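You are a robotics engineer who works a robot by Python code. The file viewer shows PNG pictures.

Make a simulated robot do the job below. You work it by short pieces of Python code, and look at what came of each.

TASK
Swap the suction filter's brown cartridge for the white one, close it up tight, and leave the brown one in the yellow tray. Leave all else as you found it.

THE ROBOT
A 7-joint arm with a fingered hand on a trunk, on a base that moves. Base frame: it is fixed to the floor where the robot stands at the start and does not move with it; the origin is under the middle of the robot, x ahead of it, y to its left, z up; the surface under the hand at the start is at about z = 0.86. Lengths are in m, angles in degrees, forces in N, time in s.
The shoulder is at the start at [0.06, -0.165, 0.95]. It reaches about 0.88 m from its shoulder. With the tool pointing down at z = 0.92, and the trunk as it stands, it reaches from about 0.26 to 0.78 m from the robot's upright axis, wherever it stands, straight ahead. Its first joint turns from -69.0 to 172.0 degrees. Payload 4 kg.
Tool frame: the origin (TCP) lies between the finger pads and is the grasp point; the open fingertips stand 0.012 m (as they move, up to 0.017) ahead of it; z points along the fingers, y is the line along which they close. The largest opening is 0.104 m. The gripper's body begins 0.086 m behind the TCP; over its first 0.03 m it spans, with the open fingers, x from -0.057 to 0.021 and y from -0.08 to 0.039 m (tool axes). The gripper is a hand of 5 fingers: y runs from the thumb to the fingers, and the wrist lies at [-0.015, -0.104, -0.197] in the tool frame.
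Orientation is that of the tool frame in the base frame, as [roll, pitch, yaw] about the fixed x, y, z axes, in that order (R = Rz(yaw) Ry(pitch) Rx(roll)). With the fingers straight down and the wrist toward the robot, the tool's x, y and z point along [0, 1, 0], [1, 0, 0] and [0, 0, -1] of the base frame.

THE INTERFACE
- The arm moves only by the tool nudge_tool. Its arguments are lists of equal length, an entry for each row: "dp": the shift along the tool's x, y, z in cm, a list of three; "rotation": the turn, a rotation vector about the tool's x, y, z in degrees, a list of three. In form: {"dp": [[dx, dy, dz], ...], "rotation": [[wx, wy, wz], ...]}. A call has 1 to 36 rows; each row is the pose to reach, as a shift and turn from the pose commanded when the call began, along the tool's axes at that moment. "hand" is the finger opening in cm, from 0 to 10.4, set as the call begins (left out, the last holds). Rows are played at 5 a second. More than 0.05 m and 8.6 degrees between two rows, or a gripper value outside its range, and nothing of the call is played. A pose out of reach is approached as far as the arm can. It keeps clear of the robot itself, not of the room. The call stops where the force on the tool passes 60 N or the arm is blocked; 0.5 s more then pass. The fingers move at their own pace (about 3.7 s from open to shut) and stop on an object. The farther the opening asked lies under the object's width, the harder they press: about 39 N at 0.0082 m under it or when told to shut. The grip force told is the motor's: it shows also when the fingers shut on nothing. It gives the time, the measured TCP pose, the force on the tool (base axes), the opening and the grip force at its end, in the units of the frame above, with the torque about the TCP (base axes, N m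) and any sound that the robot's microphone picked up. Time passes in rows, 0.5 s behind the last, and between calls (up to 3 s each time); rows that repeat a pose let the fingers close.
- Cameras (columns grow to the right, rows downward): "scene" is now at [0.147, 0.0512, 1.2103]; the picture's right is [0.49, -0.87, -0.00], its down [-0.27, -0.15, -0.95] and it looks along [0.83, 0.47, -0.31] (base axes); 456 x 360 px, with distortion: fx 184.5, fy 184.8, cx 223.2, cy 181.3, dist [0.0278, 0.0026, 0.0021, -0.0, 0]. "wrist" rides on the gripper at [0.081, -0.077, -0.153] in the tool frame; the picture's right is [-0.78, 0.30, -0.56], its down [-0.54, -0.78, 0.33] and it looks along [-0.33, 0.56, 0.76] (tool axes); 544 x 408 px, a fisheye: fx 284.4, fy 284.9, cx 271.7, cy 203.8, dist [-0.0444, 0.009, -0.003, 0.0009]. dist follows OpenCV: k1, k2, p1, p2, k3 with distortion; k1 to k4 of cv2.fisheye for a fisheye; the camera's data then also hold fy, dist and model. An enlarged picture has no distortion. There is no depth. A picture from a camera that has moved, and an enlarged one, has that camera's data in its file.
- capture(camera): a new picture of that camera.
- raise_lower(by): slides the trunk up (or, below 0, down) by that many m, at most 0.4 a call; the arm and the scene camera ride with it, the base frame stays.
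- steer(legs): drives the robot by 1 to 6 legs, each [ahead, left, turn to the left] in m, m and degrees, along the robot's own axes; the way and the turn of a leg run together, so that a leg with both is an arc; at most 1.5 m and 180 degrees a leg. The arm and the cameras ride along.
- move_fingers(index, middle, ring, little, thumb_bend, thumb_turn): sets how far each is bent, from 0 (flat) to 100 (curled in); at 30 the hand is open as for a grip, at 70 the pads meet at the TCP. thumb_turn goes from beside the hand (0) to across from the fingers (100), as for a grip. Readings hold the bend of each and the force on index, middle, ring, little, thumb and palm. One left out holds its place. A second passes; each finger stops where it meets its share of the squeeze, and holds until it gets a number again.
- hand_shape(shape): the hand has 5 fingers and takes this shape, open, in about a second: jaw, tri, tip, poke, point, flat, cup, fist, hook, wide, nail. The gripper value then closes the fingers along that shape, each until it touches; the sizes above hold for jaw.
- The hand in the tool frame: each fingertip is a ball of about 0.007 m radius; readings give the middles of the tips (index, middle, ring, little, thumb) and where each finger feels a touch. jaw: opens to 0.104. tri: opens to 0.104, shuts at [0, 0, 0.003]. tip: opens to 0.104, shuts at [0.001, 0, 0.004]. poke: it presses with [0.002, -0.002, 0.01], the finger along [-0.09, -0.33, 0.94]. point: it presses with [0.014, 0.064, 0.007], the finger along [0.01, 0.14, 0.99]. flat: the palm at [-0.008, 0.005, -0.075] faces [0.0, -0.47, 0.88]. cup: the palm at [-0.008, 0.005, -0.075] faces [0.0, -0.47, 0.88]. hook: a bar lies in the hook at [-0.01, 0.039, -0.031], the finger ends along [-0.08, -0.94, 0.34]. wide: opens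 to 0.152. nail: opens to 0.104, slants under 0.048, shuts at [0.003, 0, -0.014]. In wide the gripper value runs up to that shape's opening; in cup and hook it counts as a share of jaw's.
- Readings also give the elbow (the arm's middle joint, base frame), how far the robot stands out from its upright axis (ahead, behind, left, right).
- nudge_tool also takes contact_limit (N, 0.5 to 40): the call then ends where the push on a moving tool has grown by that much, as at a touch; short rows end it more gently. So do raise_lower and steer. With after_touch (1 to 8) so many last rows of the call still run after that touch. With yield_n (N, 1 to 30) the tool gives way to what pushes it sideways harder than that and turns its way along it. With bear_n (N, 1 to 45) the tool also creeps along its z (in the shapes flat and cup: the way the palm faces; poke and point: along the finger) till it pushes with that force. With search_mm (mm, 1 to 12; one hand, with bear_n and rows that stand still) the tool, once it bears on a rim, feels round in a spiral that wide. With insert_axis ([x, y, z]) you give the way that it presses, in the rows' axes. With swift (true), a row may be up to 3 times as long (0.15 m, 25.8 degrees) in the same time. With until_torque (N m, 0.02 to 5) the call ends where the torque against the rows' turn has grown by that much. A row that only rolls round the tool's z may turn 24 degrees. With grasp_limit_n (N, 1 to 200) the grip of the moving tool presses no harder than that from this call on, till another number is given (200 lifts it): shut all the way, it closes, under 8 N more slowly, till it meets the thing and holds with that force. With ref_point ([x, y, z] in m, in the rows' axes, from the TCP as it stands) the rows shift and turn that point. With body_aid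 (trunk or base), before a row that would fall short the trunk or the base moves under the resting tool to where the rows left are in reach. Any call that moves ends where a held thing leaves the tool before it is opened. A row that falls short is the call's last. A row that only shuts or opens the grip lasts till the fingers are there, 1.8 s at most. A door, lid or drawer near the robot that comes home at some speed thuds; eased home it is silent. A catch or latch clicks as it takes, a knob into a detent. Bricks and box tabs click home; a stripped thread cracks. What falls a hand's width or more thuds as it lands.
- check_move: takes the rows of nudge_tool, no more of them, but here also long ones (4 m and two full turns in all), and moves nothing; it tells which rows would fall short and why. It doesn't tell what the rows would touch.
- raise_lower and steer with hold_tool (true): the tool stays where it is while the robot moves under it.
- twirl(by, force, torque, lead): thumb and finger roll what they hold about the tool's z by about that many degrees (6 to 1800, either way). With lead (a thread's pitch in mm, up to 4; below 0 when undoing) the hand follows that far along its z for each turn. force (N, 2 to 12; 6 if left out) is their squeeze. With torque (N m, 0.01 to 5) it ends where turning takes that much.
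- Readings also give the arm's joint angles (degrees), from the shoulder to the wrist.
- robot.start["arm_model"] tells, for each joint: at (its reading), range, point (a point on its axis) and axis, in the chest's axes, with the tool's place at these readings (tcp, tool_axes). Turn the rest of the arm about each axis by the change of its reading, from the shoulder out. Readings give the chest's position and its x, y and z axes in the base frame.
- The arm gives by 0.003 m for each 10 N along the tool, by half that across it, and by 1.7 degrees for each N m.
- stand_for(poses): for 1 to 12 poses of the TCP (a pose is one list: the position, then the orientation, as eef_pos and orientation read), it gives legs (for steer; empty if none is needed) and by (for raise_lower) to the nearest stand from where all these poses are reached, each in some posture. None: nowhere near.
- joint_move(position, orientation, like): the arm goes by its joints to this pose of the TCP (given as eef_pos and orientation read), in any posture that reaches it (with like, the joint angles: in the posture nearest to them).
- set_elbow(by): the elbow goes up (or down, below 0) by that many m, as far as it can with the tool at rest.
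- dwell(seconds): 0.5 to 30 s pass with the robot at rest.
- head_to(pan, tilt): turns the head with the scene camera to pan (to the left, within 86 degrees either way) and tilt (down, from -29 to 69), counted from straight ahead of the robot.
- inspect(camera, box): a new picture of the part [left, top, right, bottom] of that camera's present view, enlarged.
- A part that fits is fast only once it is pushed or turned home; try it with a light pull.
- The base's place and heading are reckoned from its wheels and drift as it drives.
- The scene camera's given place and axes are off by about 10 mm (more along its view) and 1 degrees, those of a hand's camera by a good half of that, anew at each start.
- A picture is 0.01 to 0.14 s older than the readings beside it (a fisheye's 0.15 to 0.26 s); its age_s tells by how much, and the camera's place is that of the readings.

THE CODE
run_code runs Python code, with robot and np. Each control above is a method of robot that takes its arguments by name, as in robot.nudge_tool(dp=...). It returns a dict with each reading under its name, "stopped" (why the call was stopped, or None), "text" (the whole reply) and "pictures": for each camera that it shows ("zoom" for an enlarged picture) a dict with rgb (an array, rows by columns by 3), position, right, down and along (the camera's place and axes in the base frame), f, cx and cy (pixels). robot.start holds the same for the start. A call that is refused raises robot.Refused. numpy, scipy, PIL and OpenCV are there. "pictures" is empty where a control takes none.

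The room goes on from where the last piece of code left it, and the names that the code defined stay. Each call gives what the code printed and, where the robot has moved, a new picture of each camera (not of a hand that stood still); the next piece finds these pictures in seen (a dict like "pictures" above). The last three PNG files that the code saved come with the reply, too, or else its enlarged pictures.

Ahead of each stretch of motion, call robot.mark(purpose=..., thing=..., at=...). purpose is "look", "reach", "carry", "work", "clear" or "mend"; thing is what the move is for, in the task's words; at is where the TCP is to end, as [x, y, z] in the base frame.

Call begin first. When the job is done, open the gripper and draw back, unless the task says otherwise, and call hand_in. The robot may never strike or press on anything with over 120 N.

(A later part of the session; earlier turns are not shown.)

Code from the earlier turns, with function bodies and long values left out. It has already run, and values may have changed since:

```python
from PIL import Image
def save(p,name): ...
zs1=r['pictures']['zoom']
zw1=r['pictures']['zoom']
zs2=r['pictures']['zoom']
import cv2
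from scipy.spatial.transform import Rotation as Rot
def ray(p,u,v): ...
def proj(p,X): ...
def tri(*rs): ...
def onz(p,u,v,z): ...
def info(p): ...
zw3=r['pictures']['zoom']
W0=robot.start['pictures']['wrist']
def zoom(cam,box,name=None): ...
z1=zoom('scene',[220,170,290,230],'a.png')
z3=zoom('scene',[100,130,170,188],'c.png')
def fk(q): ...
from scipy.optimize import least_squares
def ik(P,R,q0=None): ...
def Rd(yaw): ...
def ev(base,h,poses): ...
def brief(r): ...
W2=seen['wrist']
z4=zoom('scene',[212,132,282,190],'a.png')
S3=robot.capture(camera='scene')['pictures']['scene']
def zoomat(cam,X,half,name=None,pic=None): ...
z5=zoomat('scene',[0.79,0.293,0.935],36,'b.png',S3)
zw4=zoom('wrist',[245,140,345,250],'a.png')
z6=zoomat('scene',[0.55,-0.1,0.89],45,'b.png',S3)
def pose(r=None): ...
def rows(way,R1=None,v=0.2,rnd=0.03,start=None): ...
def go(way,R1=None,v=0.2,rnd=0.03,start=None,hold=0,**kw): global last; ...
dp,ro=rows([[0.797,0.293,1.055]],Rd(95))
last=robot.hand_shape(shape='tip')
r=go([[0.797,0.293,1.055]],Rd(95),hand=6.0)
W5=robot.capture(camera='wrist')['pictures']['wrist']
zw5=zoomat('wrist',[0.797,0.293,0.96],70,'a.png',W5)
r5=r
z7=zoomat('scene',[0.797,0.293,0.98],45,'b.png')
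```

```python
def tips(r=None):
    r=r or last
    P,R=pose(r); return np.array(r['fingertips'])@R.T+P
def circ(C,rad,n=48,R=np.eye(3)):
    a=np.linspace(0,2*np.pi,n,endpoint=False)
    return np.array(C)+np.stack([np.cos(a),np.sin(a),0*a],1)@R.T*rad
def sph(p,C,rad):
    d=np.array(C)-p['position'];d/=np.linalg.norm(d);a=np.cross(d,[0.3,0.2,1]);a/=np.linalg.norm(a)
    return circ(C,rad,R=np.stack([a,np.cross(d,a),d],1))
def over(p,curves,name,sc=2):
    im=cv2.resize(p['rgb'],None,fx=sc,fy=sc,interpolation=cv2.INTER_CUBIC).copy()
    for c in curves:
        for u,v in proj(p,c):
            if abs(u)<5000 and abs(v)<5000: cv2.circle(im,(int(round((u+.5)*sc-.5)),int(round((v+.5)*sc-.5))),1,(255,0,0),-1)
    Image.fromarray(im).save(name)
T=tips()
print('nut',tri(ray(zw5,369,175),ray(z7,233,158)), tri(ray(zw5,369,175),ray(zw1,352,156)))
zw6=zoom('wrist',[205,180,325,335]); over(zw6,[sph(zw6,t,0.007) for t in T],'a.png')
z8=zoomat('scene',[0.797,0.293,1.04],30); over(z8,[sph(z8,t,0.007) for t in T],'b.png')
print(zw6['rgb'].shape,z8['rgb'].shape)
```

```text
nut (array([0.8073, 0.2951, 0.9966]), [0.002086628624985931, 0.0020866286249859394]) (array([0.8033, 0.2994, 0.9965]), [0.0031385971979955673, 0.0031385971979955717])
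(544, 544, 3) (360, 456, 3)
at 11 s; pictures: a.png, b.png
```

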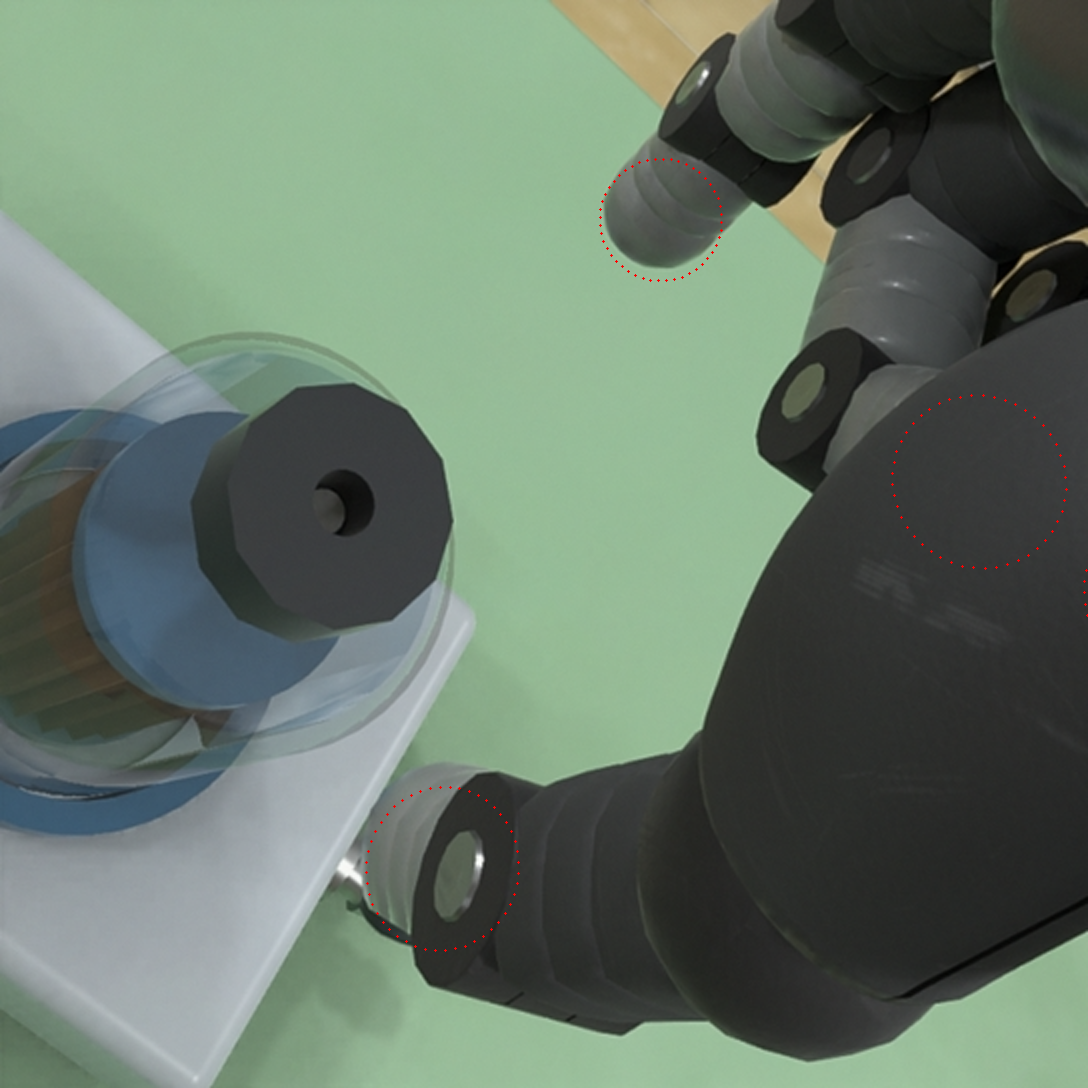

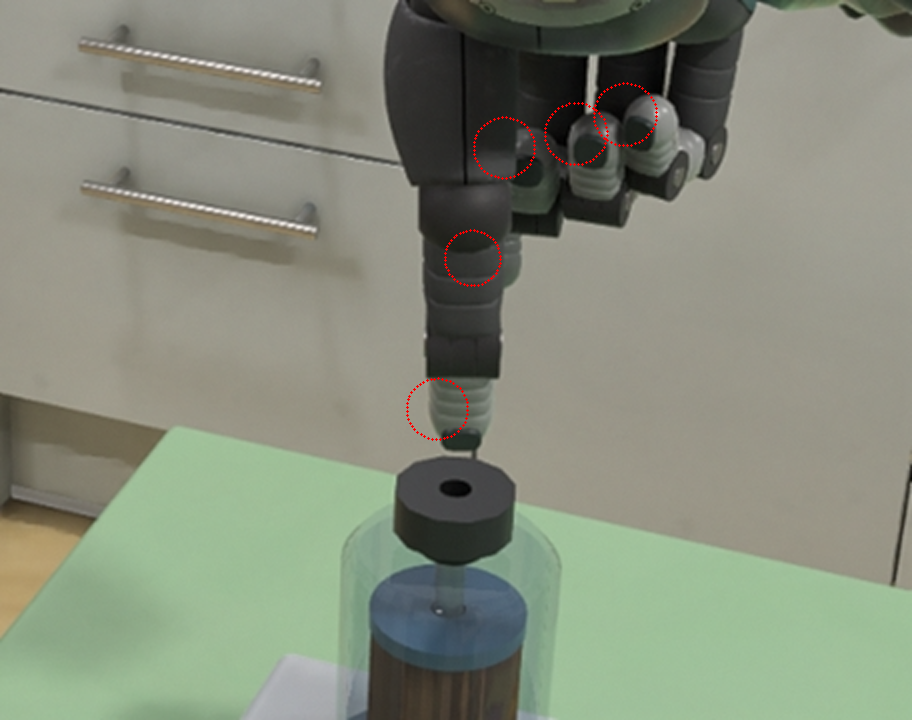

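```python
def corr(p,c):
    q=dict(p);A=np.stack([p['right'],p['down'],p['along']],1)
    q['position']=np.array(p['position'])+A@c[:3]
    B=A@Rot.from_rotvec(c[3:6]).as_matrix()
    q['right'],q['down'],q['along']=B.T
    return q
def drift(p,d):
    q=dict(p);R=Rot.from_rotvec([0,0,d[2]]).as_matrix()
    q['position']=R@p['position']+[d[0],d[1],0]
    for k in('right','down','along'):q[k]=R@p[k]
    return q
OBS=[('nut',zs1,'s',0,233,72),('nut',zw3,'w',0,286,118),('nut',z3,'s',0,181,48),('nut',z4,'s',1,216.5,58.5),('nut',z5,'s',1,240,84.5),('nut',z8,'s',1,227.3,243.8),('nut',zw5,'w',1,369,175),
('bR',zs1,'s',0,351,269),('bR',zw1,'w',0,464,476),('bR',z3,'s',0,376,241),('bR',z4,'s',1,359,282),('bR',z5,'s',1,366,268),
('bL',zs1,'s',0,114,206),('bL',zw1,'w',0,184,243),('bL',z4,'s',1,61,230),('bL',z5,'s',1,105,201),('bL',zw4,'w',1,133,105),('bL',zw5,'w',1,6,72),
('wt',zs2,'s',0,302,202),('wt',z1,'s',0,207,135),('wt',z6,'s',1,260,147)]
KN=[(T[0],zw6,'w',331,105,0.0006),(T[4],zw6,'w',222,427,0.0015),(T[4],z8,'s',230.5,207,0.001),(T[0],z8,'s',247.5,131,0.001),(T[3],z8,'s',325.5,61,0.001),(T[2],z8,'s',298,70,0.001)]
def BA():
    global CS,CW,DR,PT
    names=sorted({o[0] for o in OBS})
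    X0=[tri(*[ray(o[1],o[4],o[5]) for o in OBS if o[0]==n])[0] for n in names]
    def f(x):
        c={'s':x[:6],'w':x[6:12]};d=x[12:15];X=x[15:].reshape(-1,3)
        res=[x[:3]/0.008,x[3:6]/0.012,x[6:9]/0.004,x[9:12]/0.007,d/[0.004,0.004,0.008]]
        for n,p,k,st,u,v in OBS:
            q=corr(p,c[k]); q=drift(q,d) if st==0 else q
            o,w=ray(q,u,v);D=X[names.index(n)]-o
            res.append(np.cross(D,w)/(0.0004+0.0012*np.linalg.norm(D)))
        for Xk,p,k,u,v,s in KN:
            o,w=ray(corr(p,c[k]),u,v);res.append(np.cross(Xk-o,w)/s)
        return np.concatenate(res)
    s=least_squares(f,np.r_[np.zeros(15),np.ravel(X0)],x_scale=0.01)
    sd=np.sqrt(np.diag(np.linalg.inv(s.jac.T@s.jac)))
    CS,CW,DR=s.x[:6],s.x[6:12],s.x[12:15];PT=dict(zip(names,s.x[15:].reshape(-1,3)))
    print('cost',s.cost,'CS',CS,'CW',CW,'DR',DR)
    for i,n in enumerate(names):print(n,PT[n],sd[15+3*i:18+3*i])
BA()
N=PT['nut']
def rings(C,spec): return [circ([C[0],C[1],C[2]+dz],rad) for dz,rad in spec]
spec=[(0,0.015),(0,0.004),(-0.012,0.015),(-0.037,0.02),(-0.097,0.02),(-0.093,0.034),(-0.023,0.028)]
over(corr(z4,CS),rings(N,spec),'a.png',3);over(corr(zw5,CW),rings(N,spec),'b.png')
```

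```text
cost 6.688860784442586 CS [-0.0059  0.0005 -0.0119  0.0016 -0.0015 -0.0045] CW [ 0.0006  0.002  -0.0027  0.0066 -0.004   0.0063] DR [ 0.001  -0.0006 -0.0056]
bL [0.813  0.39   0.8792] [0.0016 0.0008 0.0015]
bR [0.7946 0.2077 0.8814] [0.0031 0.0009 0.0022]
nut [0.8035 0.2986 0.9998] [0.0012 0.0006 0.0011]
wt [ 0.5396 -0.0957  0.9318] [0.0044 0.0025 0.0045]
at 11 s; pictures: a.png, b.png
```

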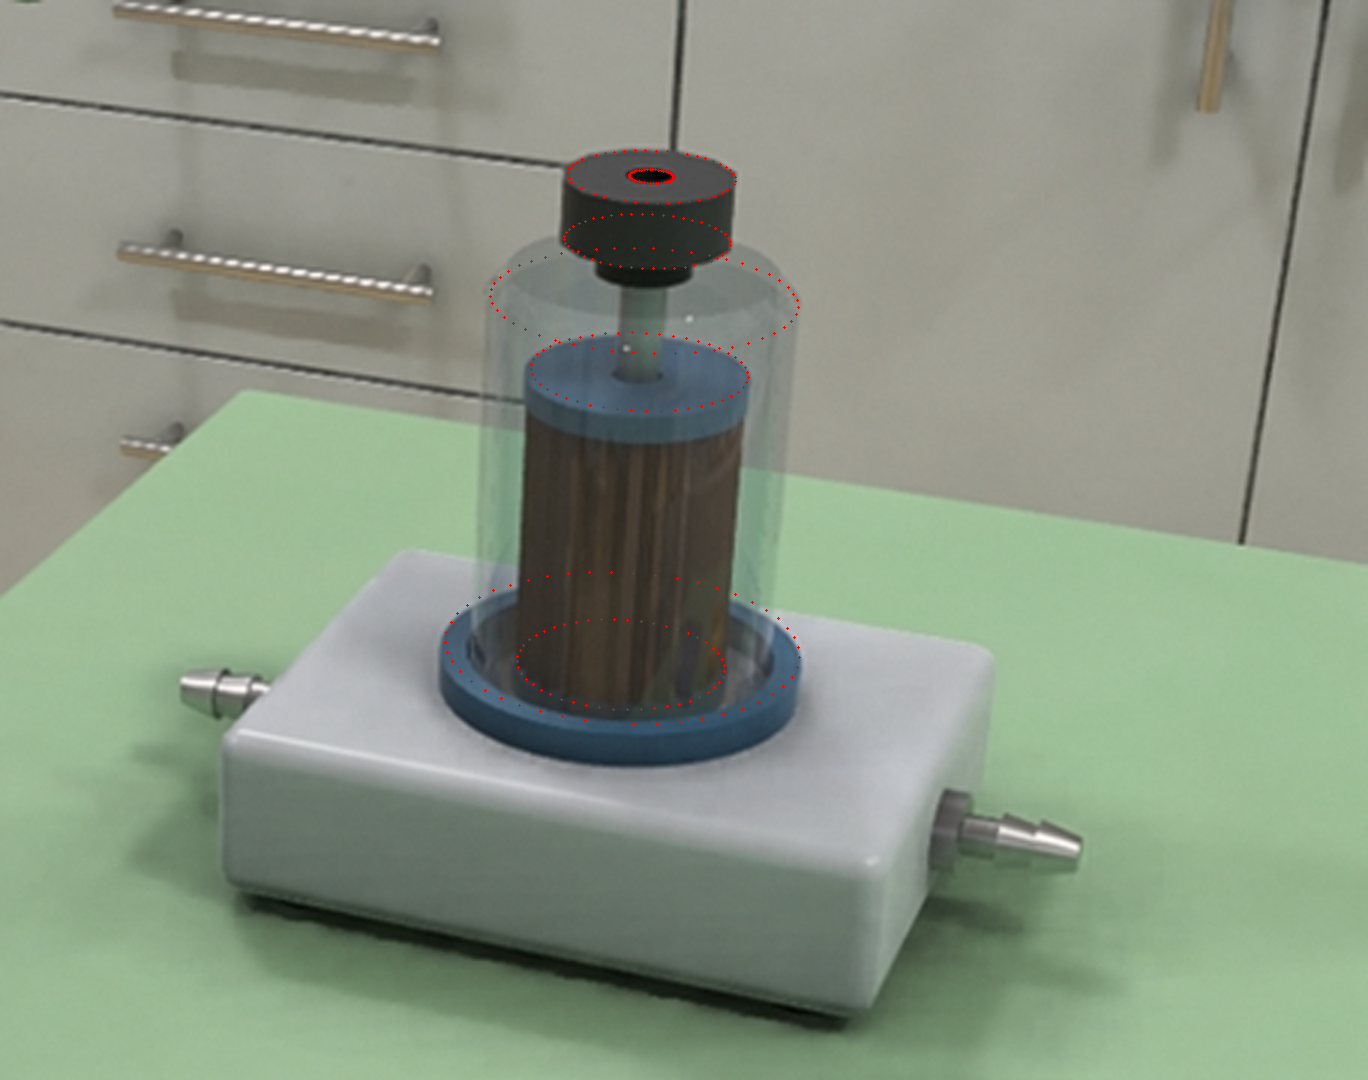

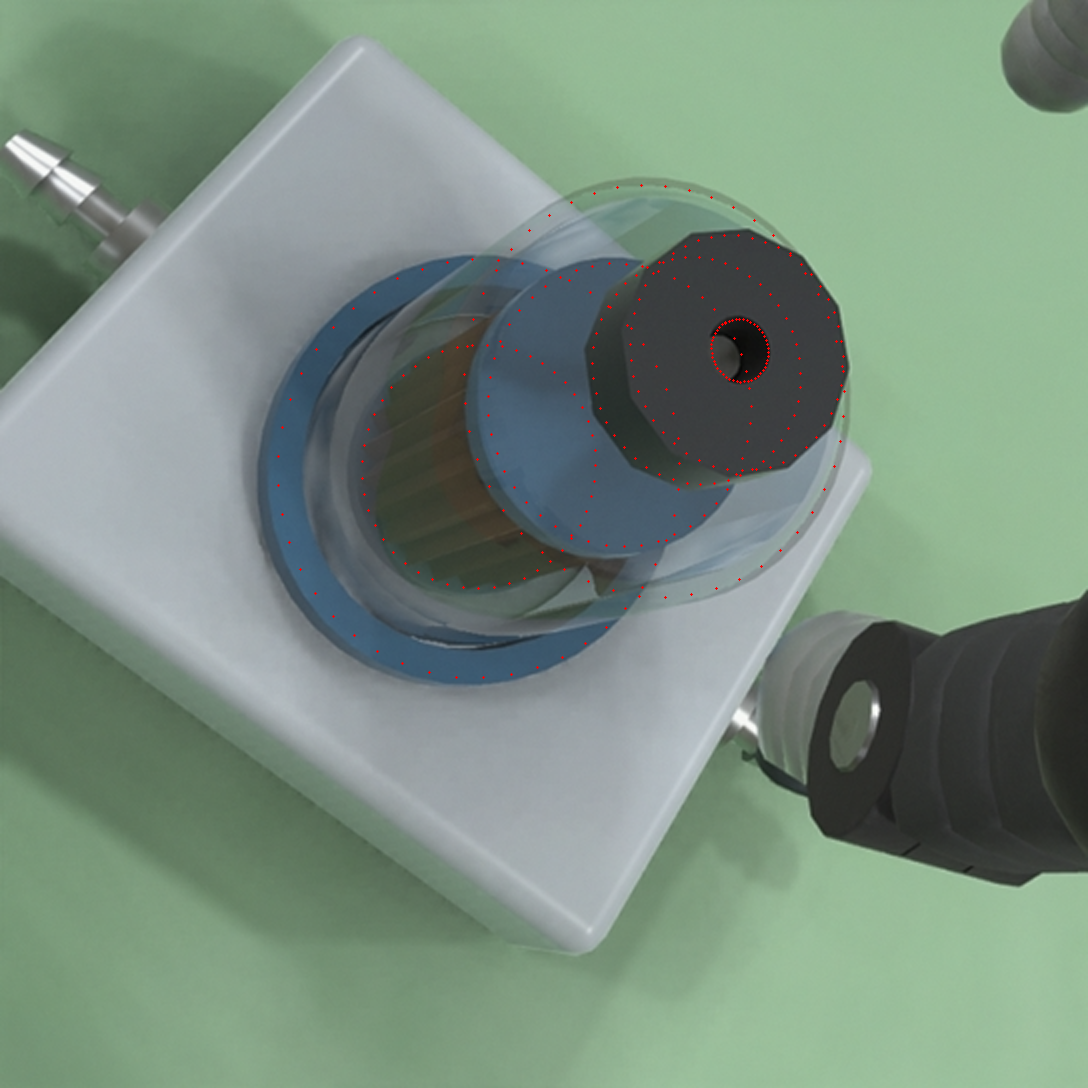

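```python
G=[N[0],N[1],0.9977]
robot.mark(purpose='reach',thing="suction filter's nut",at=G)
r=go([[N[0],N[1],1.02],G],Rd(95),v=0.08,hand=4.4); print(r['fingertips'])
def look(X,hw=60,hs=30,spec=None,C=None,tp=True):
    w=zoomat('wrist',X,hw);s=zoomat('scene',X,hs)
    for p,c,nm in((w,CW,'a.png'),(s,CS,'b.png')):
        q=corr(p,c);cv=[sph(q,t,0.007) for t in tips()[[0,1,4]]] if tp else []
        if spec: cv+=rings(C,spec)
        over(q,cv,nm)
    return w,s
zw7,z9=look(G,spec=spec[:4],C=N)
```

```text
{'stopped': None, 'time': 13.0, 'eef_pos': [0.8043, 0.2956, 0.9979], 'orientation': [179.8, 0.2, 94.8], 'contact_force': [0.5, 1.1, 0.7], 'torque': [0.01, -0.01, 0.01], 'width': 0.0423, 'finger_force': 0.2, 'finger forces': [0.1, 0.0, 0.0, 0.0, 0.0, 0.0], 'joint angles': [91.3, 23.1, -83.2, 63.4, -123.3, 75.8, -123.0]}
[[0.0004, 0.0293, 0.0041], [-0.0089, -0.0041, -0.0482], [-0.0252, -0.0076, -0.0551], [-0.0366, -0.0085, -0.0624], [-0.0005, -0.0303, 0.0029]]
at 13 s; pictures: scene, wrist, a.png, b.png
```

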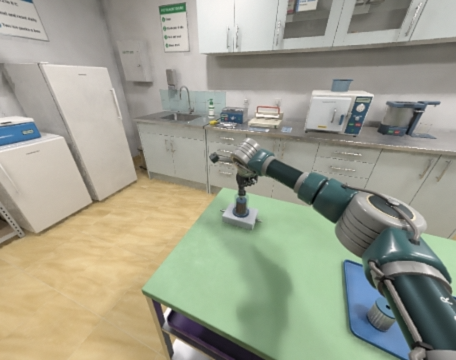

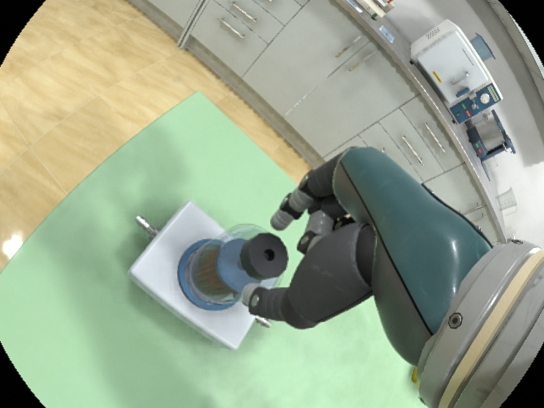

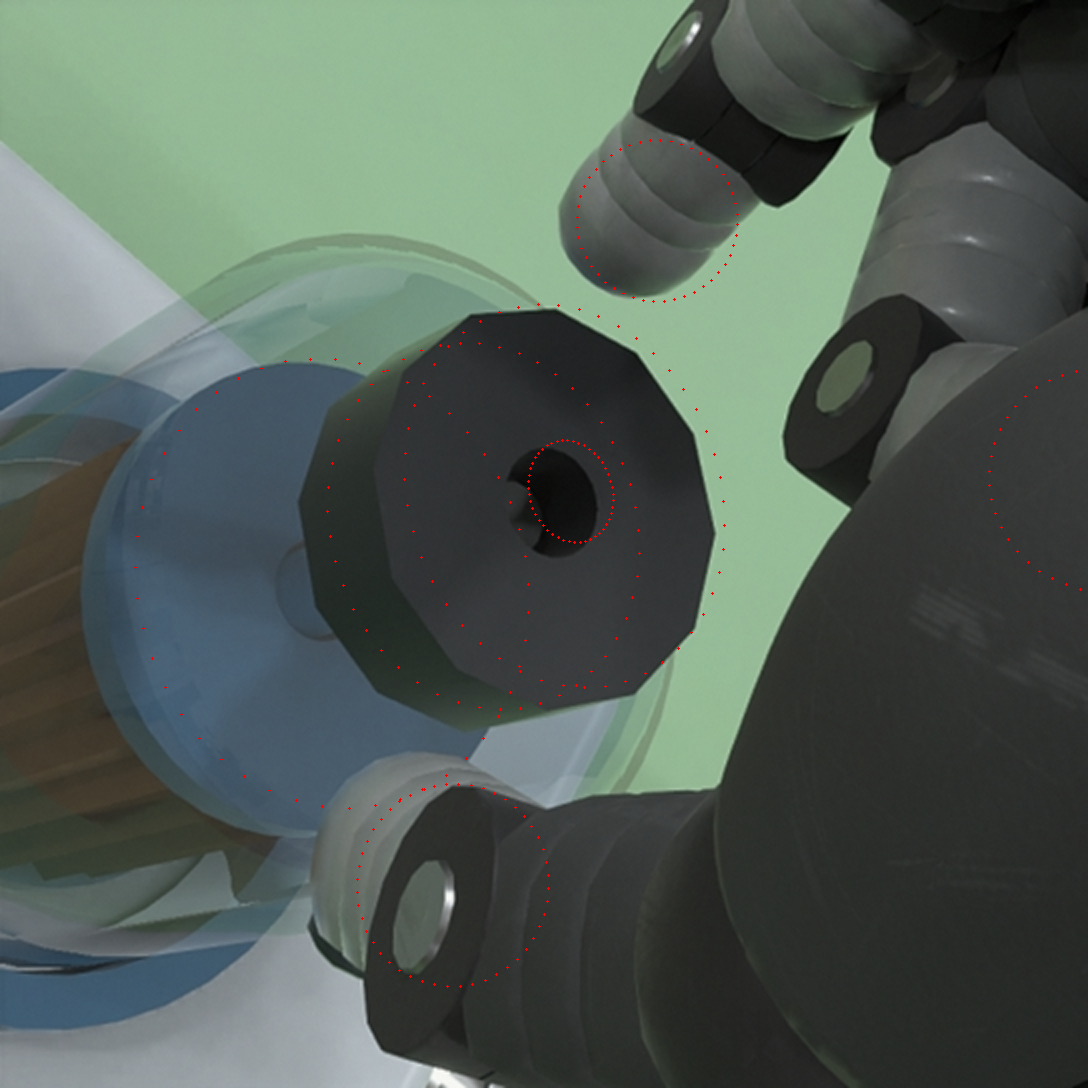

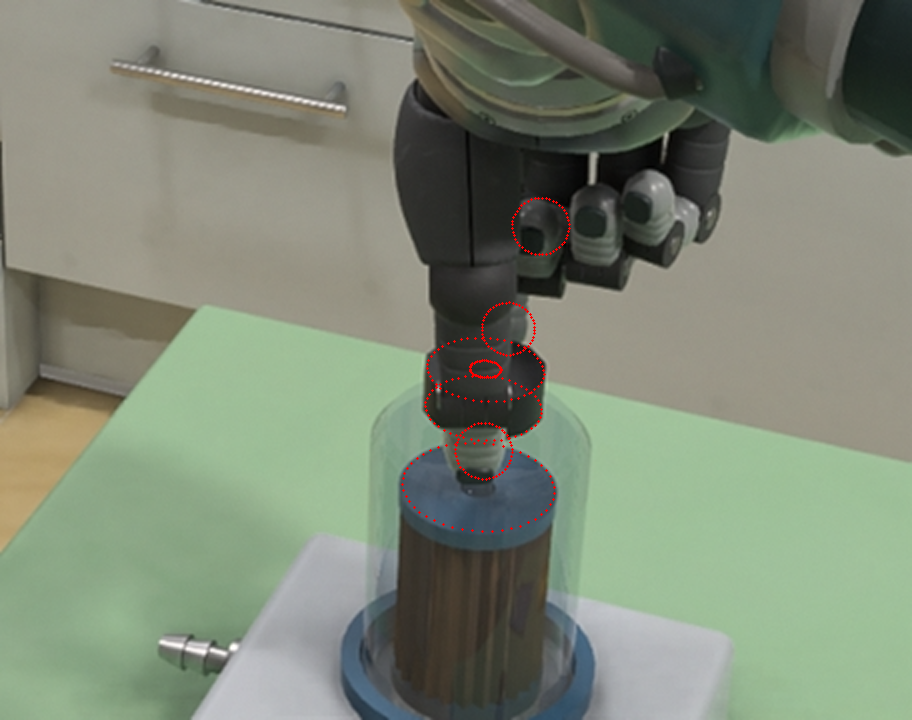

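```python
c=robot.capture(camera='wrist');print(c.keys(),c['text'])
def camintool(p,r):
    P,R=pose(r);A=np.stack([p['right'],p['down'],p['along']],1)
    return R.T@(p['position']-P),R.T@A
for p,rr in((W0,robot.start),(zw5,r5),(zw7,last),(last['pictures']['wrist'],last),(c['pictures']['wrist'],last)):
    t,A=camintool(p,rr);print(t,Rot.from_matrix(A).as_rotvec(degrees=True),p['position'])
T2=tips()
OBS+=[('nut',zw7,'w',1,276,251),('ct',zw7,'w',1,160.5,295)]
OBS+=[('ct',z4,'s',1,212.3,125.3),('ct',zw3,'w',0,275,251),('ct',z9,'s',1,238.5,243.5),('ct',z8,'s',1,224.5,303)]
KN+=[(T2[0],zw7,'w',318,109,0.0006)]
BA()
```

```text
dict_keys(['stopped', 'text', 'taken', 'pictures']) taken
Traceback (most recent call last):
  File "code14", line 6, in <module>
    for p,rr in((W0,robot.start),(zw5,r5),(zw7,last),(last['pictures']['wrist'],last),(c['pictures']['wrist'],last)):
                                                      ~~~~~~~~~~~~~~~~^^^^^^^^^
KeyError: 'wrist'
at 13 s; pictures: none, as the robot has not moved
```

```python
for p,rr in((W0,robot.start),(zw5,r5),(zw7,last),(c['pictures']['wrist'],last)):
    t,A=camintool(p,rr);print(t,Rot.from_matrix(A).as_rotvec(degrees=True),p['position'])
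T2=tips()
OBS+=[('nut',zw7,'w',1,276,251),('ct',zw7,'w',1,160.5,295)]
OBS+=[('ct',z4,'s',1,212.3,125.3),('ct',zw3,'w',0,275,251),('ct',z9,'s',1,238.5,243.5),('ct',z8,'s',1,224.5,303)]
KN+=[(T2[0],zw7,'w',318,109,0.0006)]
BA()
print(last['text'])
```

```text
[ 0.0801 -0.0757 -0.1511] [-38.7845  38.3883 143.5579] [0.4453 0.0966 1.2396]
[ 0.0802 -0.076  -0.153 ] [-38.7946  38.7242 143.6463] [0.7137 0.3665 1.2086]
[ 0.0823 -0.0761 -0.1528] [-38.6774  38.4232 143.5802] [0.721  0.3717 1.1501]
[ 0.0823 -0.0761 -0.1528] [-38.6774  38.4232 143.5802] [0.721  0.3717 1.1501]
cost 11.39885764339054 CS [-0.0057 -0.0005 -0.0123 -0.     -0.0019 -0.0043] CW [ 0.0019  0.0014 -0.0035  0.004  -0.0066  0.0043] DR [ 0.0013 -0.0004 -0.0057]
bL [0.8122 0.3897 0.8794] [0.0015 0.0008 0.0014]
bR [0.7934 0.2076 0.8819] [0.0029 0.0009 0.0022]
ct [0.8021 0.2984 0.9623] [0.0011 0.0006 0.0011]
nut [0.8028 0.2984 1.    ] [0.0009 0.0005 0.001 ]
wt [ 0.5386 -0.0953  0.9329] [0.0042 0.0025 0.0043]
time: 13.0
eef_pos: [0.8043, 0.2956, 0.9979]
orientation: [179.8, 0.2, 94.8]
contact_force: [0.5, 1.1, 0.7]
torque: [0.01, -0.01, 0.01]
width: 0.0423
finger_force: 0.2
shape: tip
bend: [52.0, 93.0, 95.0, 96.0, 54.0, 100.0]
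finger forces: [0.1, 0.0, 0.0, 0.0, 0.0, 0.0]
fingertips: [[0.0004, 0.0293, 0.0041], [-0.0089, -0.0041, -0.0482], [-0.0252, -0.0076, -0.0551], [-0.0366, -0.0085, -0.0624], [-0.0005, -0.0303, 0.0029]]
joint angles: [91.3, 23.1, -83.2, 63.4, -123.3, 75.8, -123.0]
elbow: [0.5218, 0.0077, 1.1605]
joints allow a turn about the tool's z of: [50.0, -30.0]
trunk travel left (down, up): [-0.645, 0.265]
robot x, y, heading: [0.0706, 0.1465, 19.7]
stands out: [0.798, 0.24, 0.24, 0.354]
chest position: [0.0725, 0.1444, 1.15]
chest axes: [[0.9417, 0.3365, -0.0036], [-0.3365, 0.9417, 0.002], [0.0041, -0.0007, 1.0]]
head pan, tilt: [-2.9, 30.0]
at 13 s; pictures: none, as the robot has not moved
```

```python
tc=np.array([0.081,-0.0768,-0.1528]);Ac=Rot.from_rotvec([-38.75,38.51,143.59],degrees=True).as_matrix()
def tcp_cam(p=None):
    p=p or robot.capture(camera='wrist')['pictures']['wrist']
    A=np.stack([p['right'],p['down'],p['along']],1);R=Rot.from_matrix(A@Ac.T).as_matrix()
    return p['position']-R@tc,R
for p in (W0,W2,zw4,zw5,zw7):
    P,R=tcp_cam(p);print(P,Rot.from_matrix(R).as_euler('xyz',degrees=True))
def tcp_fk(r):
    p,R,_=fk(r['joint angles']);A=np.array(r['chest axes']).T
    return A@p+r['chest position'],A@R
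for rr in (robot.start,r5,last):
    P,R=tcp_fk(rr);print(P,Rot.from_matrix(R).as_euler('xyz',degrees=True),rr['eef_pos'],rr['orientation'])
```

```text
[0.5216 0.016  1.0864] [-179.8201   -0.1405   90.018 ]
[0.5541 0.3354 1.0871] [-179.7975   -0.1189  109.734 ]
[0.5544 0.3354 1.0867] [-179.838    -0.1419  109.7342]
[0.797  0.293  1.0554] [-179.9634   -0.2405   94.9291]
[0.8047 0.297  0.9977] [179.8782   0.1785  94.8375]
[0.5188 0.0176 1.0892] [179.8278  -0.0029  89.9784] [0.5207, 0.017, 1.0881] [-179.9, -0.2, 90.0]
[0.7931 0.2938 1.0579] [179.9133  -0.0757  94.9545] [0.7958, 0.2937, 1.0551] [-179.8, -0.2, 95.0]
[0.803  0.297  1.0011] [179.5876   0.2204  94.8383] [0.8043, 0.2956, 0.9979] [179.8, 0.2, 94.8]
at 13 s; pictures: none, as the robot has not moved
```

```python
def pose(r=None):
    if r is None: return tcp_cam()
    return np.array(r['eef_pos'],float),Rot.from_euler('xyz',r['orientation'],degrees=True).as_matrix()
def tips(r=None,p=None):
    r=r or last
    P,R=tcp_cam(p); return np.array(r['fingertips'])@R.T+P
T=tips(r5,zw5);T2=tips(last,zw7)
KN=[(T[0],zw6,'w',331,105,0.0005),(T[4],zw6,'w',222,427,0.002),(T[4],z8,'s',230.5,207,0.001),(T[0],z8,'s',247.5,131,0.001),(T[3],z8,'s',325.5,61,0.001),(T[2],z8,'s',298,70,0.001),(T2[0],zw7,'w',318,109,0.0005),(T2[4],z9,'s',237,225,0.001),(T2[0],z9,'s',254,163,0.001),(T2[3],z9,'s',324,98,0.001)]
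BA();N=PT['nut'];print(pose()[0])
q=corr(zw7,CW);over(q,[sph(q,t,0.007) for t in T2[[0,4]]]+rings(N,spec[:4]),'a.png')
```

```text
cost 11.875584022099423 CS [-0.0039 -0.0011 -0.0125 -0.0002 -0.0041 -0.0043] CW [ 0.0021  0.0007 -0.0032  0.0041 -0.0065  0.0045] DR [ 0.0009 -0.0003 -0.0061]
bL [0.8131 0.39   0.8793] [0.0014 0.0008 0.0013]
bR [0.7939 0.2074 0.8822] [0.0029 0.0008 0.0021]
ct [0.803  0.2984 0.9623] [0.0011 0.0006 0.0011]
nut [0.8037 0.2984 1.    ] [0.0009 0.0005 0.0009]
wt [ 0.5403 -0.0966  0.9322] [0.0042 0.0025 0.0043]
[0.8047 0.297  0.9977]
at 13 s; pictures: a.png
```

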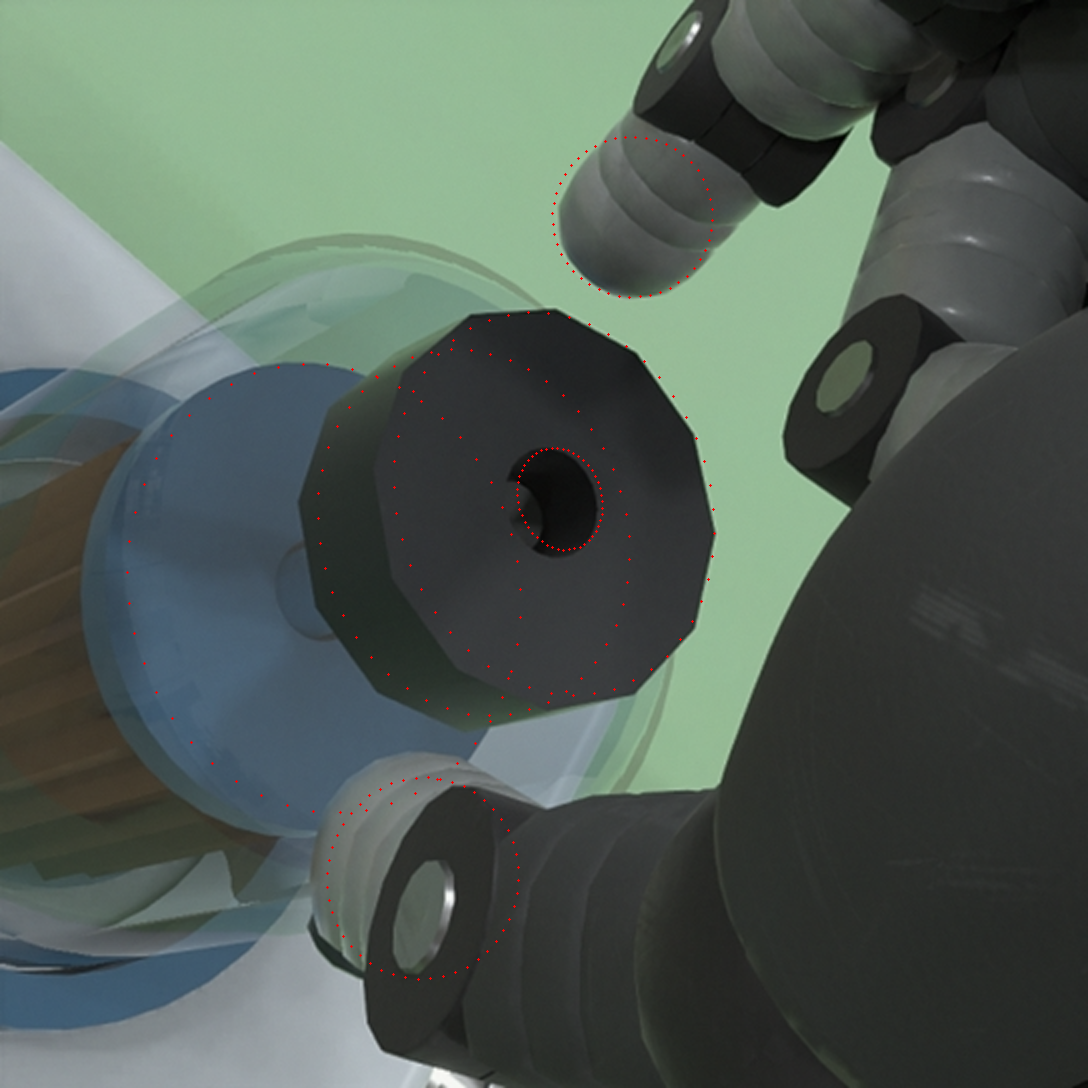

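```python
G=[0.8036,0.2986,0.9977]
r=go([G],None,v=0.08,hand=3.6); print(pose()[0])
robot.mark(purpose='work',thing="suction filter's nut",at=G)
last=robot.twirl(by=-135,force=8,lead=-1.25); print(last['text']); print(pose()[0])
zw8,z10=look(G,spec=spec[:4],C=N)
```

```text
{'stopped': None, 'time': 14.0, 'eef_pos': [0.8041, 0.298, 1.0001], 'orientation': [179.8, 0.2, 94.8], 'contact_force': [-0.5, -0.8, 0.4], 'torque': [0.02, 0.02, -0.01], 'width': 0.0364, 'finger_force': 0.1, 'finger forces': [0.1, 0.0, 0.1, 0.0, 0.0, 0.1], 'joint angles': [91.3, 23.0, -83.3, 63.8, -123.3, 76.1, -122.6]}
[0.8027 0.2991 0.9985]
time: 54.7
eef_pos: [0.8056, 0.2986, 0.9985]
orientation: [-179.5, 0.7, 69.8]
contact_force: [-0.3, -0.9, -0.5]
mean force: [0.36, 0.02, -0.13]
torque: [0.0, -0.01, 0.02]
width: 0.0365
finger_force: 0.1
shape: tip
bend: [56.0, 93.0, 95.0, 97.0, 57.0, 100.0]
finger forces: [0.0, 0.0, 0.0, 0.1, 0.0, 0.0]
fingertips: [[-0.0004, 0.0245, 0.004], [-0.0089, -0.0041, -0.0482], [-0.0248, -0.0076, -0.0568], [-0.0357, -0.0081, -0.0629], [-0.0001, -0.0269, 0.0022]]
joint angles: [94.5, 14.4, -89.4, 53.2, -123.6, 87.0, -101.8]
elbow: [0.5169, 0.0616, 1.1774]
trunk travel left (down, up): [-0.644, 0.266]
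robot x, y, heading: [0.0706, 0.1466, 19.7]
stands out: [0.791, 0.24, 0.24, 0.3]
chest position: [0.0724, 0.1449, 1.15]
chest axes: [[0.9417, 0.3365, -0.0037], [-0.3365, 0.9417, 0.0016], [0.004, -0.0003, 1.0]]
head pan, tilt: [-2.9, 30.0]
fingers rolled: -135.0
strokes: 5
[0.8046 0.2983 0.9989]
at 55 s; pictures: scene, wrist, a.png, b.png
```

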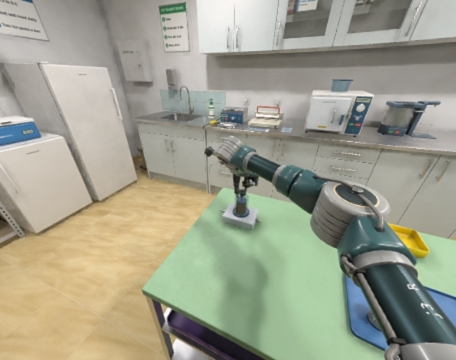

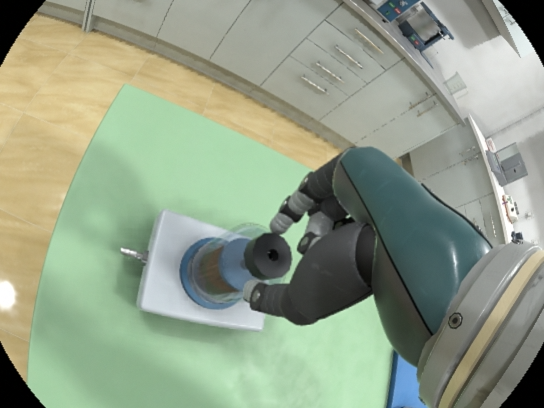

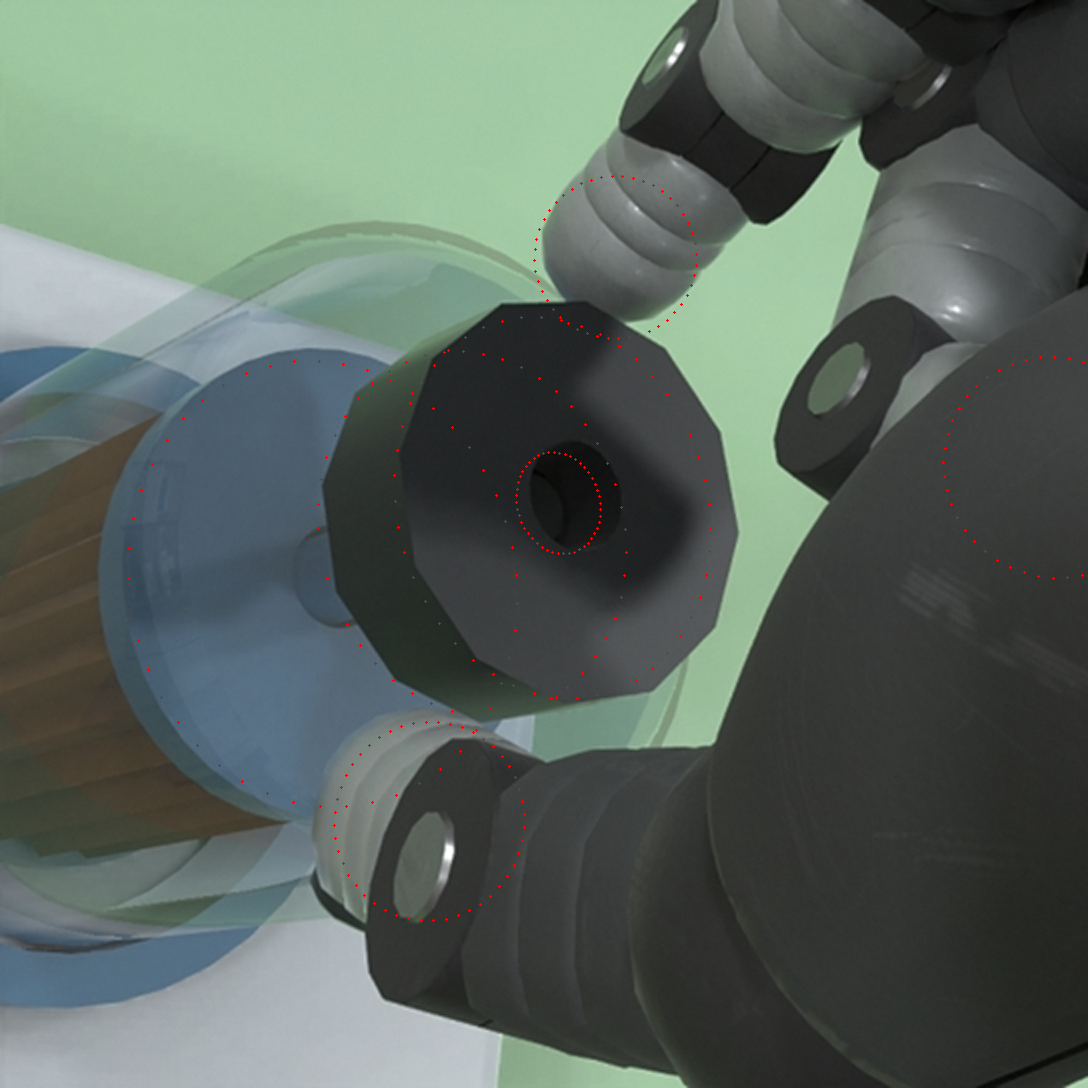

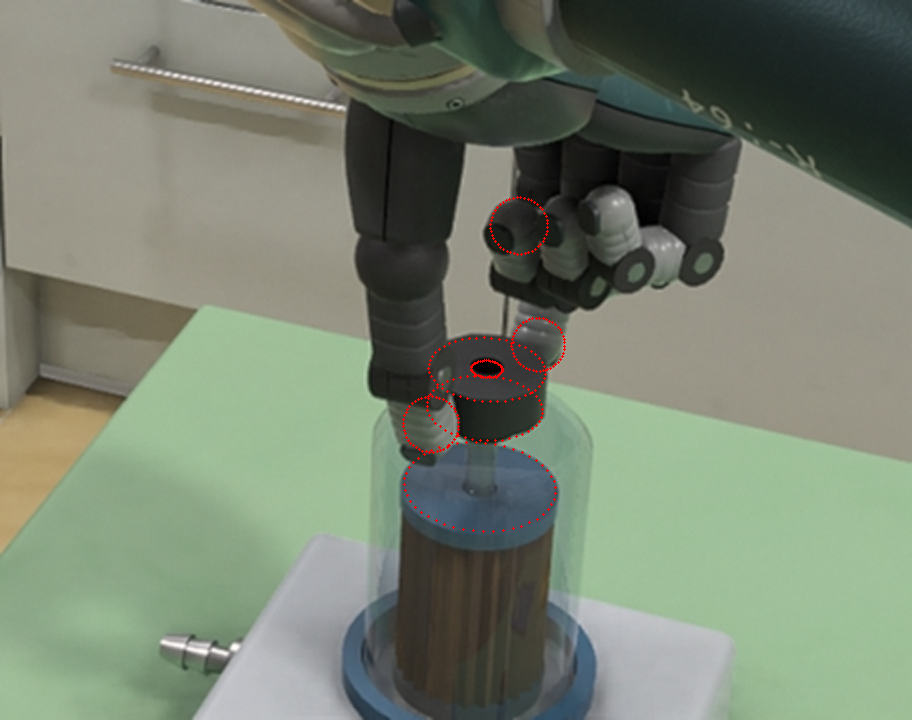

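```python
def holec(p,X,c,rad=0.0062,dark=True):
    q=corr(p,c);g=p['rgb'].astype(float).mean(2)
    X=np.array(X,float)
    for it in range(3):
        poly=proj(q,circ(X,rad));m=np.zeros(g.shape,np.uint8);cv2.fillPoly(m,[np.round(poly).astype(np.int32)],1);m=m>0
        lo,hi=np.percentile(g[m],10),np.percentile(g[m],75)
        w=np.clip(((hi-g)/(hi-lo)-0.3)/0.4,0,1)*m
        vv,uu=np.mgrid[:g.shape[0],:g.shape[1]];u,v=(w*uu).sum()/w.sum(),(w*vv).sum()/w.sum()
        X=onz(q,u,v,X[2])
    return u,v
def zaxis(p,c,u,v,C=None):
    C=N if C is None else C
    o,d=ray(corr(p,c),u,v);t=(C[:2]-o[:2])@d[:2]/(d[:2]@d[:2]);return o+t*d
for p in (z5,z7,z8,z10):
    u,v=holec(p,N,CS);print(u,v,zaxis(p,CS,u,v))
def side(p,c,C,z0,z1,hw=0.03,s=10000):
    q=corr(p,c);d=np.array(C)-q['position'];d[2]=0;d/=np.linalg.norm(d);e=np.array([d[1],-d[0],0])
    zz,xx=np.meshgrid(np.arange(z1,z0,-1/s),np.arange(-hw,hw,1/s),indexing='ij')
    X=np.array([C[0],C[1],0])+xx[...,None]*e+zz[...,None]*[0,0,1]
    uv=proj(q,X.reshape(-1,3)).reshape(*zz.shape,2).astype(np.float32)
    return cv2.remap(p['rgb'],uv[...,0],uv[...,1],cv2.INTER_CUBIC)
Image.fromarray(np.hstack([side(p,CS,N,0.94,1.02,0.025) for p in (z8,z10)])).save('a.png')
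for a in (-70,-60,-55,20,30,40):
    print(a,robot.check_move(dp=[[0,0,0]],rotation=[[0,0,a]])['text'][:200])
```

```text
239.7777590654056 84.23057286449976 [0.8036 0.2987 1.0005]
232.61592857381112 157.6550995674846 [0.8037 0.2985 1.0004]
227.3963108181447 243.78181995572984 [0.8037 0.2984 1.0002]
243.0513666225094 182.7247289734786 [0.8037 0.2985 1.0009]
-70 would fall short: row 1 (row 1: joint 7 at its end (1 is at the shoulder); short by 0.0 m and 6.0 degrees; another posture of the arm reaches the last pose; with body_aid the robot looks for a place f
-60 every row is in reach
fingertips at the last pose, as now bent (base frame): [[0.825, 0.315, 0.994], [0.809, 0.29, 1.045], [0.817, 0.276, 1.054], [0.824, 0.267, 1.061], [0.785, 0.281, 0.996]]
-55 every row is in reach
fingertips at the last pose, as now bent (base frame): [[0.826, 0.313, 0.994], [0.808, 0.289, 1.045], [0.815, 0.275, 1.054], [0.821, 0.266, 1.061], [0.783, 0.283, 0.996]]
20 every row is in reach
fingertips at the last pose, as now bent (base frame): [[0.825, 0.283, 0.994], [0.797, 0.295, 1.045], [0.785, 0.285, 1.054], [0.778, 0.276, 1.062], [0.785, 0.316, 0.995]]
30 every row is in reach
fingertips at the last pose, as now bent (base frame): [[0.822, 0.279, 0.994], [0.797, 0.296, 1.045], [0.783, 0.289, 1.054], [0.774, 0.282, 1.062], [0.788, 0.319, 0.995]]
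40 would fall short: row 1 (row 1: the arm is stretched; short by 0.001 m and 8.0 degrees; no clear posture reaches the last pose from here; it does with the base 0.1 m ahead and 0.0 to the left; it does
at 55 s; pictures: scene, wrist, a.png
```

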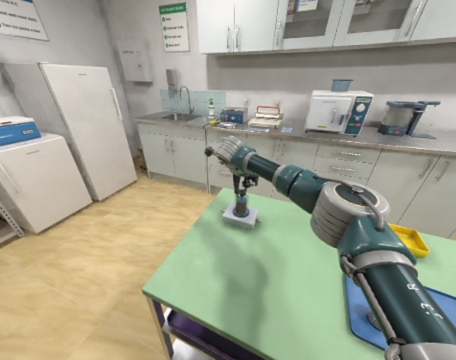

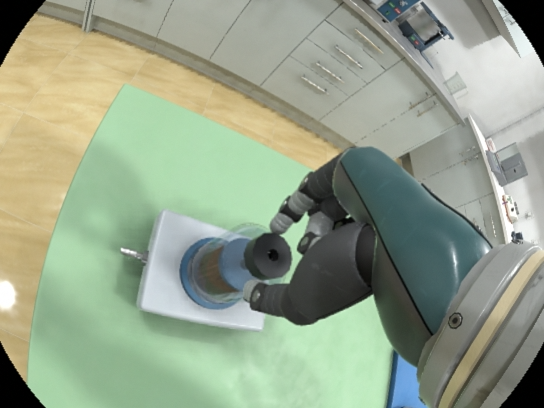

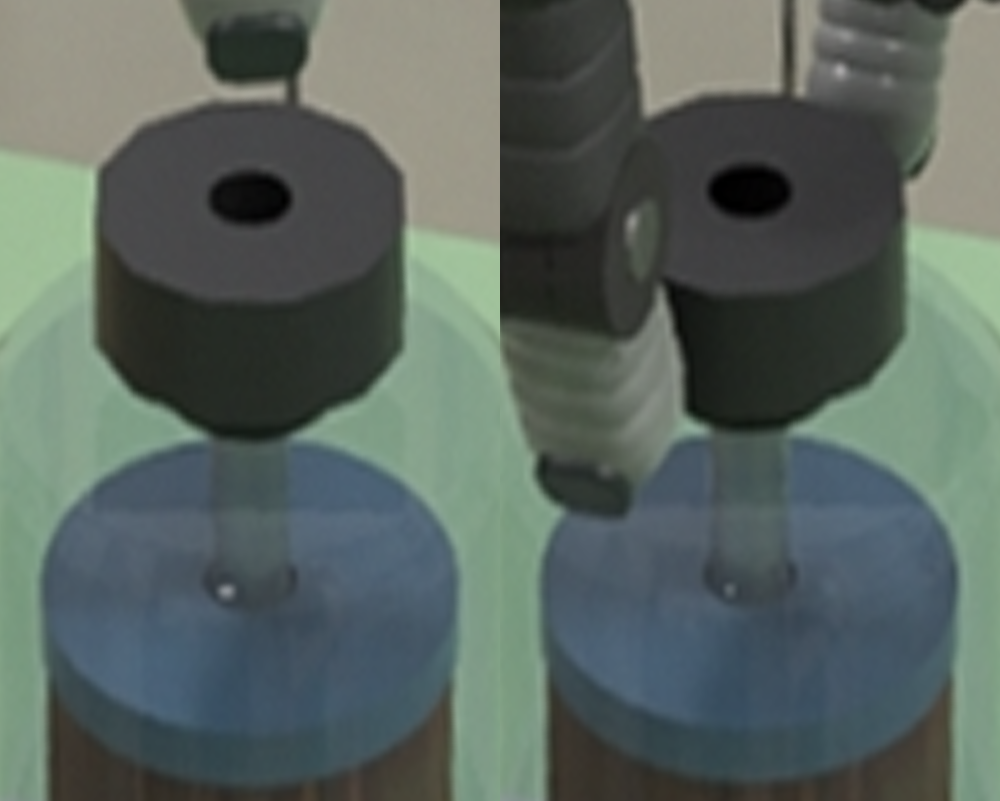

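```python
N0=N.copy()
robot.mark(purpose='work',thing="suction filter's nut",at=[0.8036,0.2986,1.0005])
last=robot.twirl(by=-360,force=6,lead=-1.6); print(last['text']); print(pose()[0])
zw9,z11=look(G,spec=spec[:4],C=N)
u,v=holec(z11,N+[0,0,0.002],CS);print(u,v,zaxis(z11,CS,u,v))
Image.fromarray(np.hstack([side(p,CS,N,0.94,1.02,0.025) for p in (z8,z11)])).save('b.png')
```

```text
time: 119.1
eef_pos: [0.8041, 0.2977, 1.0008]
orientation: [-178.1, 1.0, 108.8]
contact_force: [0.2, 0.1, 0.3]
mean force: [0.28, 0.05, -0.39]
torque: [0.0, -0.01, 0.02]
width: 0.0376
finger_force: 0.2
shape: tip
bend: [54.0, 93.0, 96.0, 97.0, 55.0, 100.0]
finger forces: [0.1, 0.1, 0.0, 0.1, 0.0, 0.0]
fingertips: [[-0.0004, 0.0268, 0.0032], [-0.0089, -0.0034, -0.0479], [-0.0248, -0.0076, -0.0568], [-0.0359, -0.008, -0.0619], [-0.0001, -0.0269, 0.0022]]
joint angles: [95.8, 24.6, -90.8, 61.6, -109.7, 67.1, -138.3]
elbow: [0.5198, -0.0013, 1.18]
trunk travel left (down, up): [-0.644, 0.266]
robot x, y, heading: [0.0706, 0.1465, 19.7]
stands out: [0.796, 0.24, 0.24, 0.358]
chest position: [0.0724, 0.1444, 1.15]
chest axes: [[0.9417, 0.3365, -0.0036], [-0.3365, 0.9417, 0.002], [0.0041, -0.0007, 1.0]]
head pan, tilt: [-2.9, 30.0]
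fingers rolled: -330.0
strokes: 8
[0.8042 0.2988 0.9997]
243.180325607064 180.4753035320088 [0.8037 0.2981 1.0022]
at 119 s; pictures: scene, wrist, a.png, b.png
```

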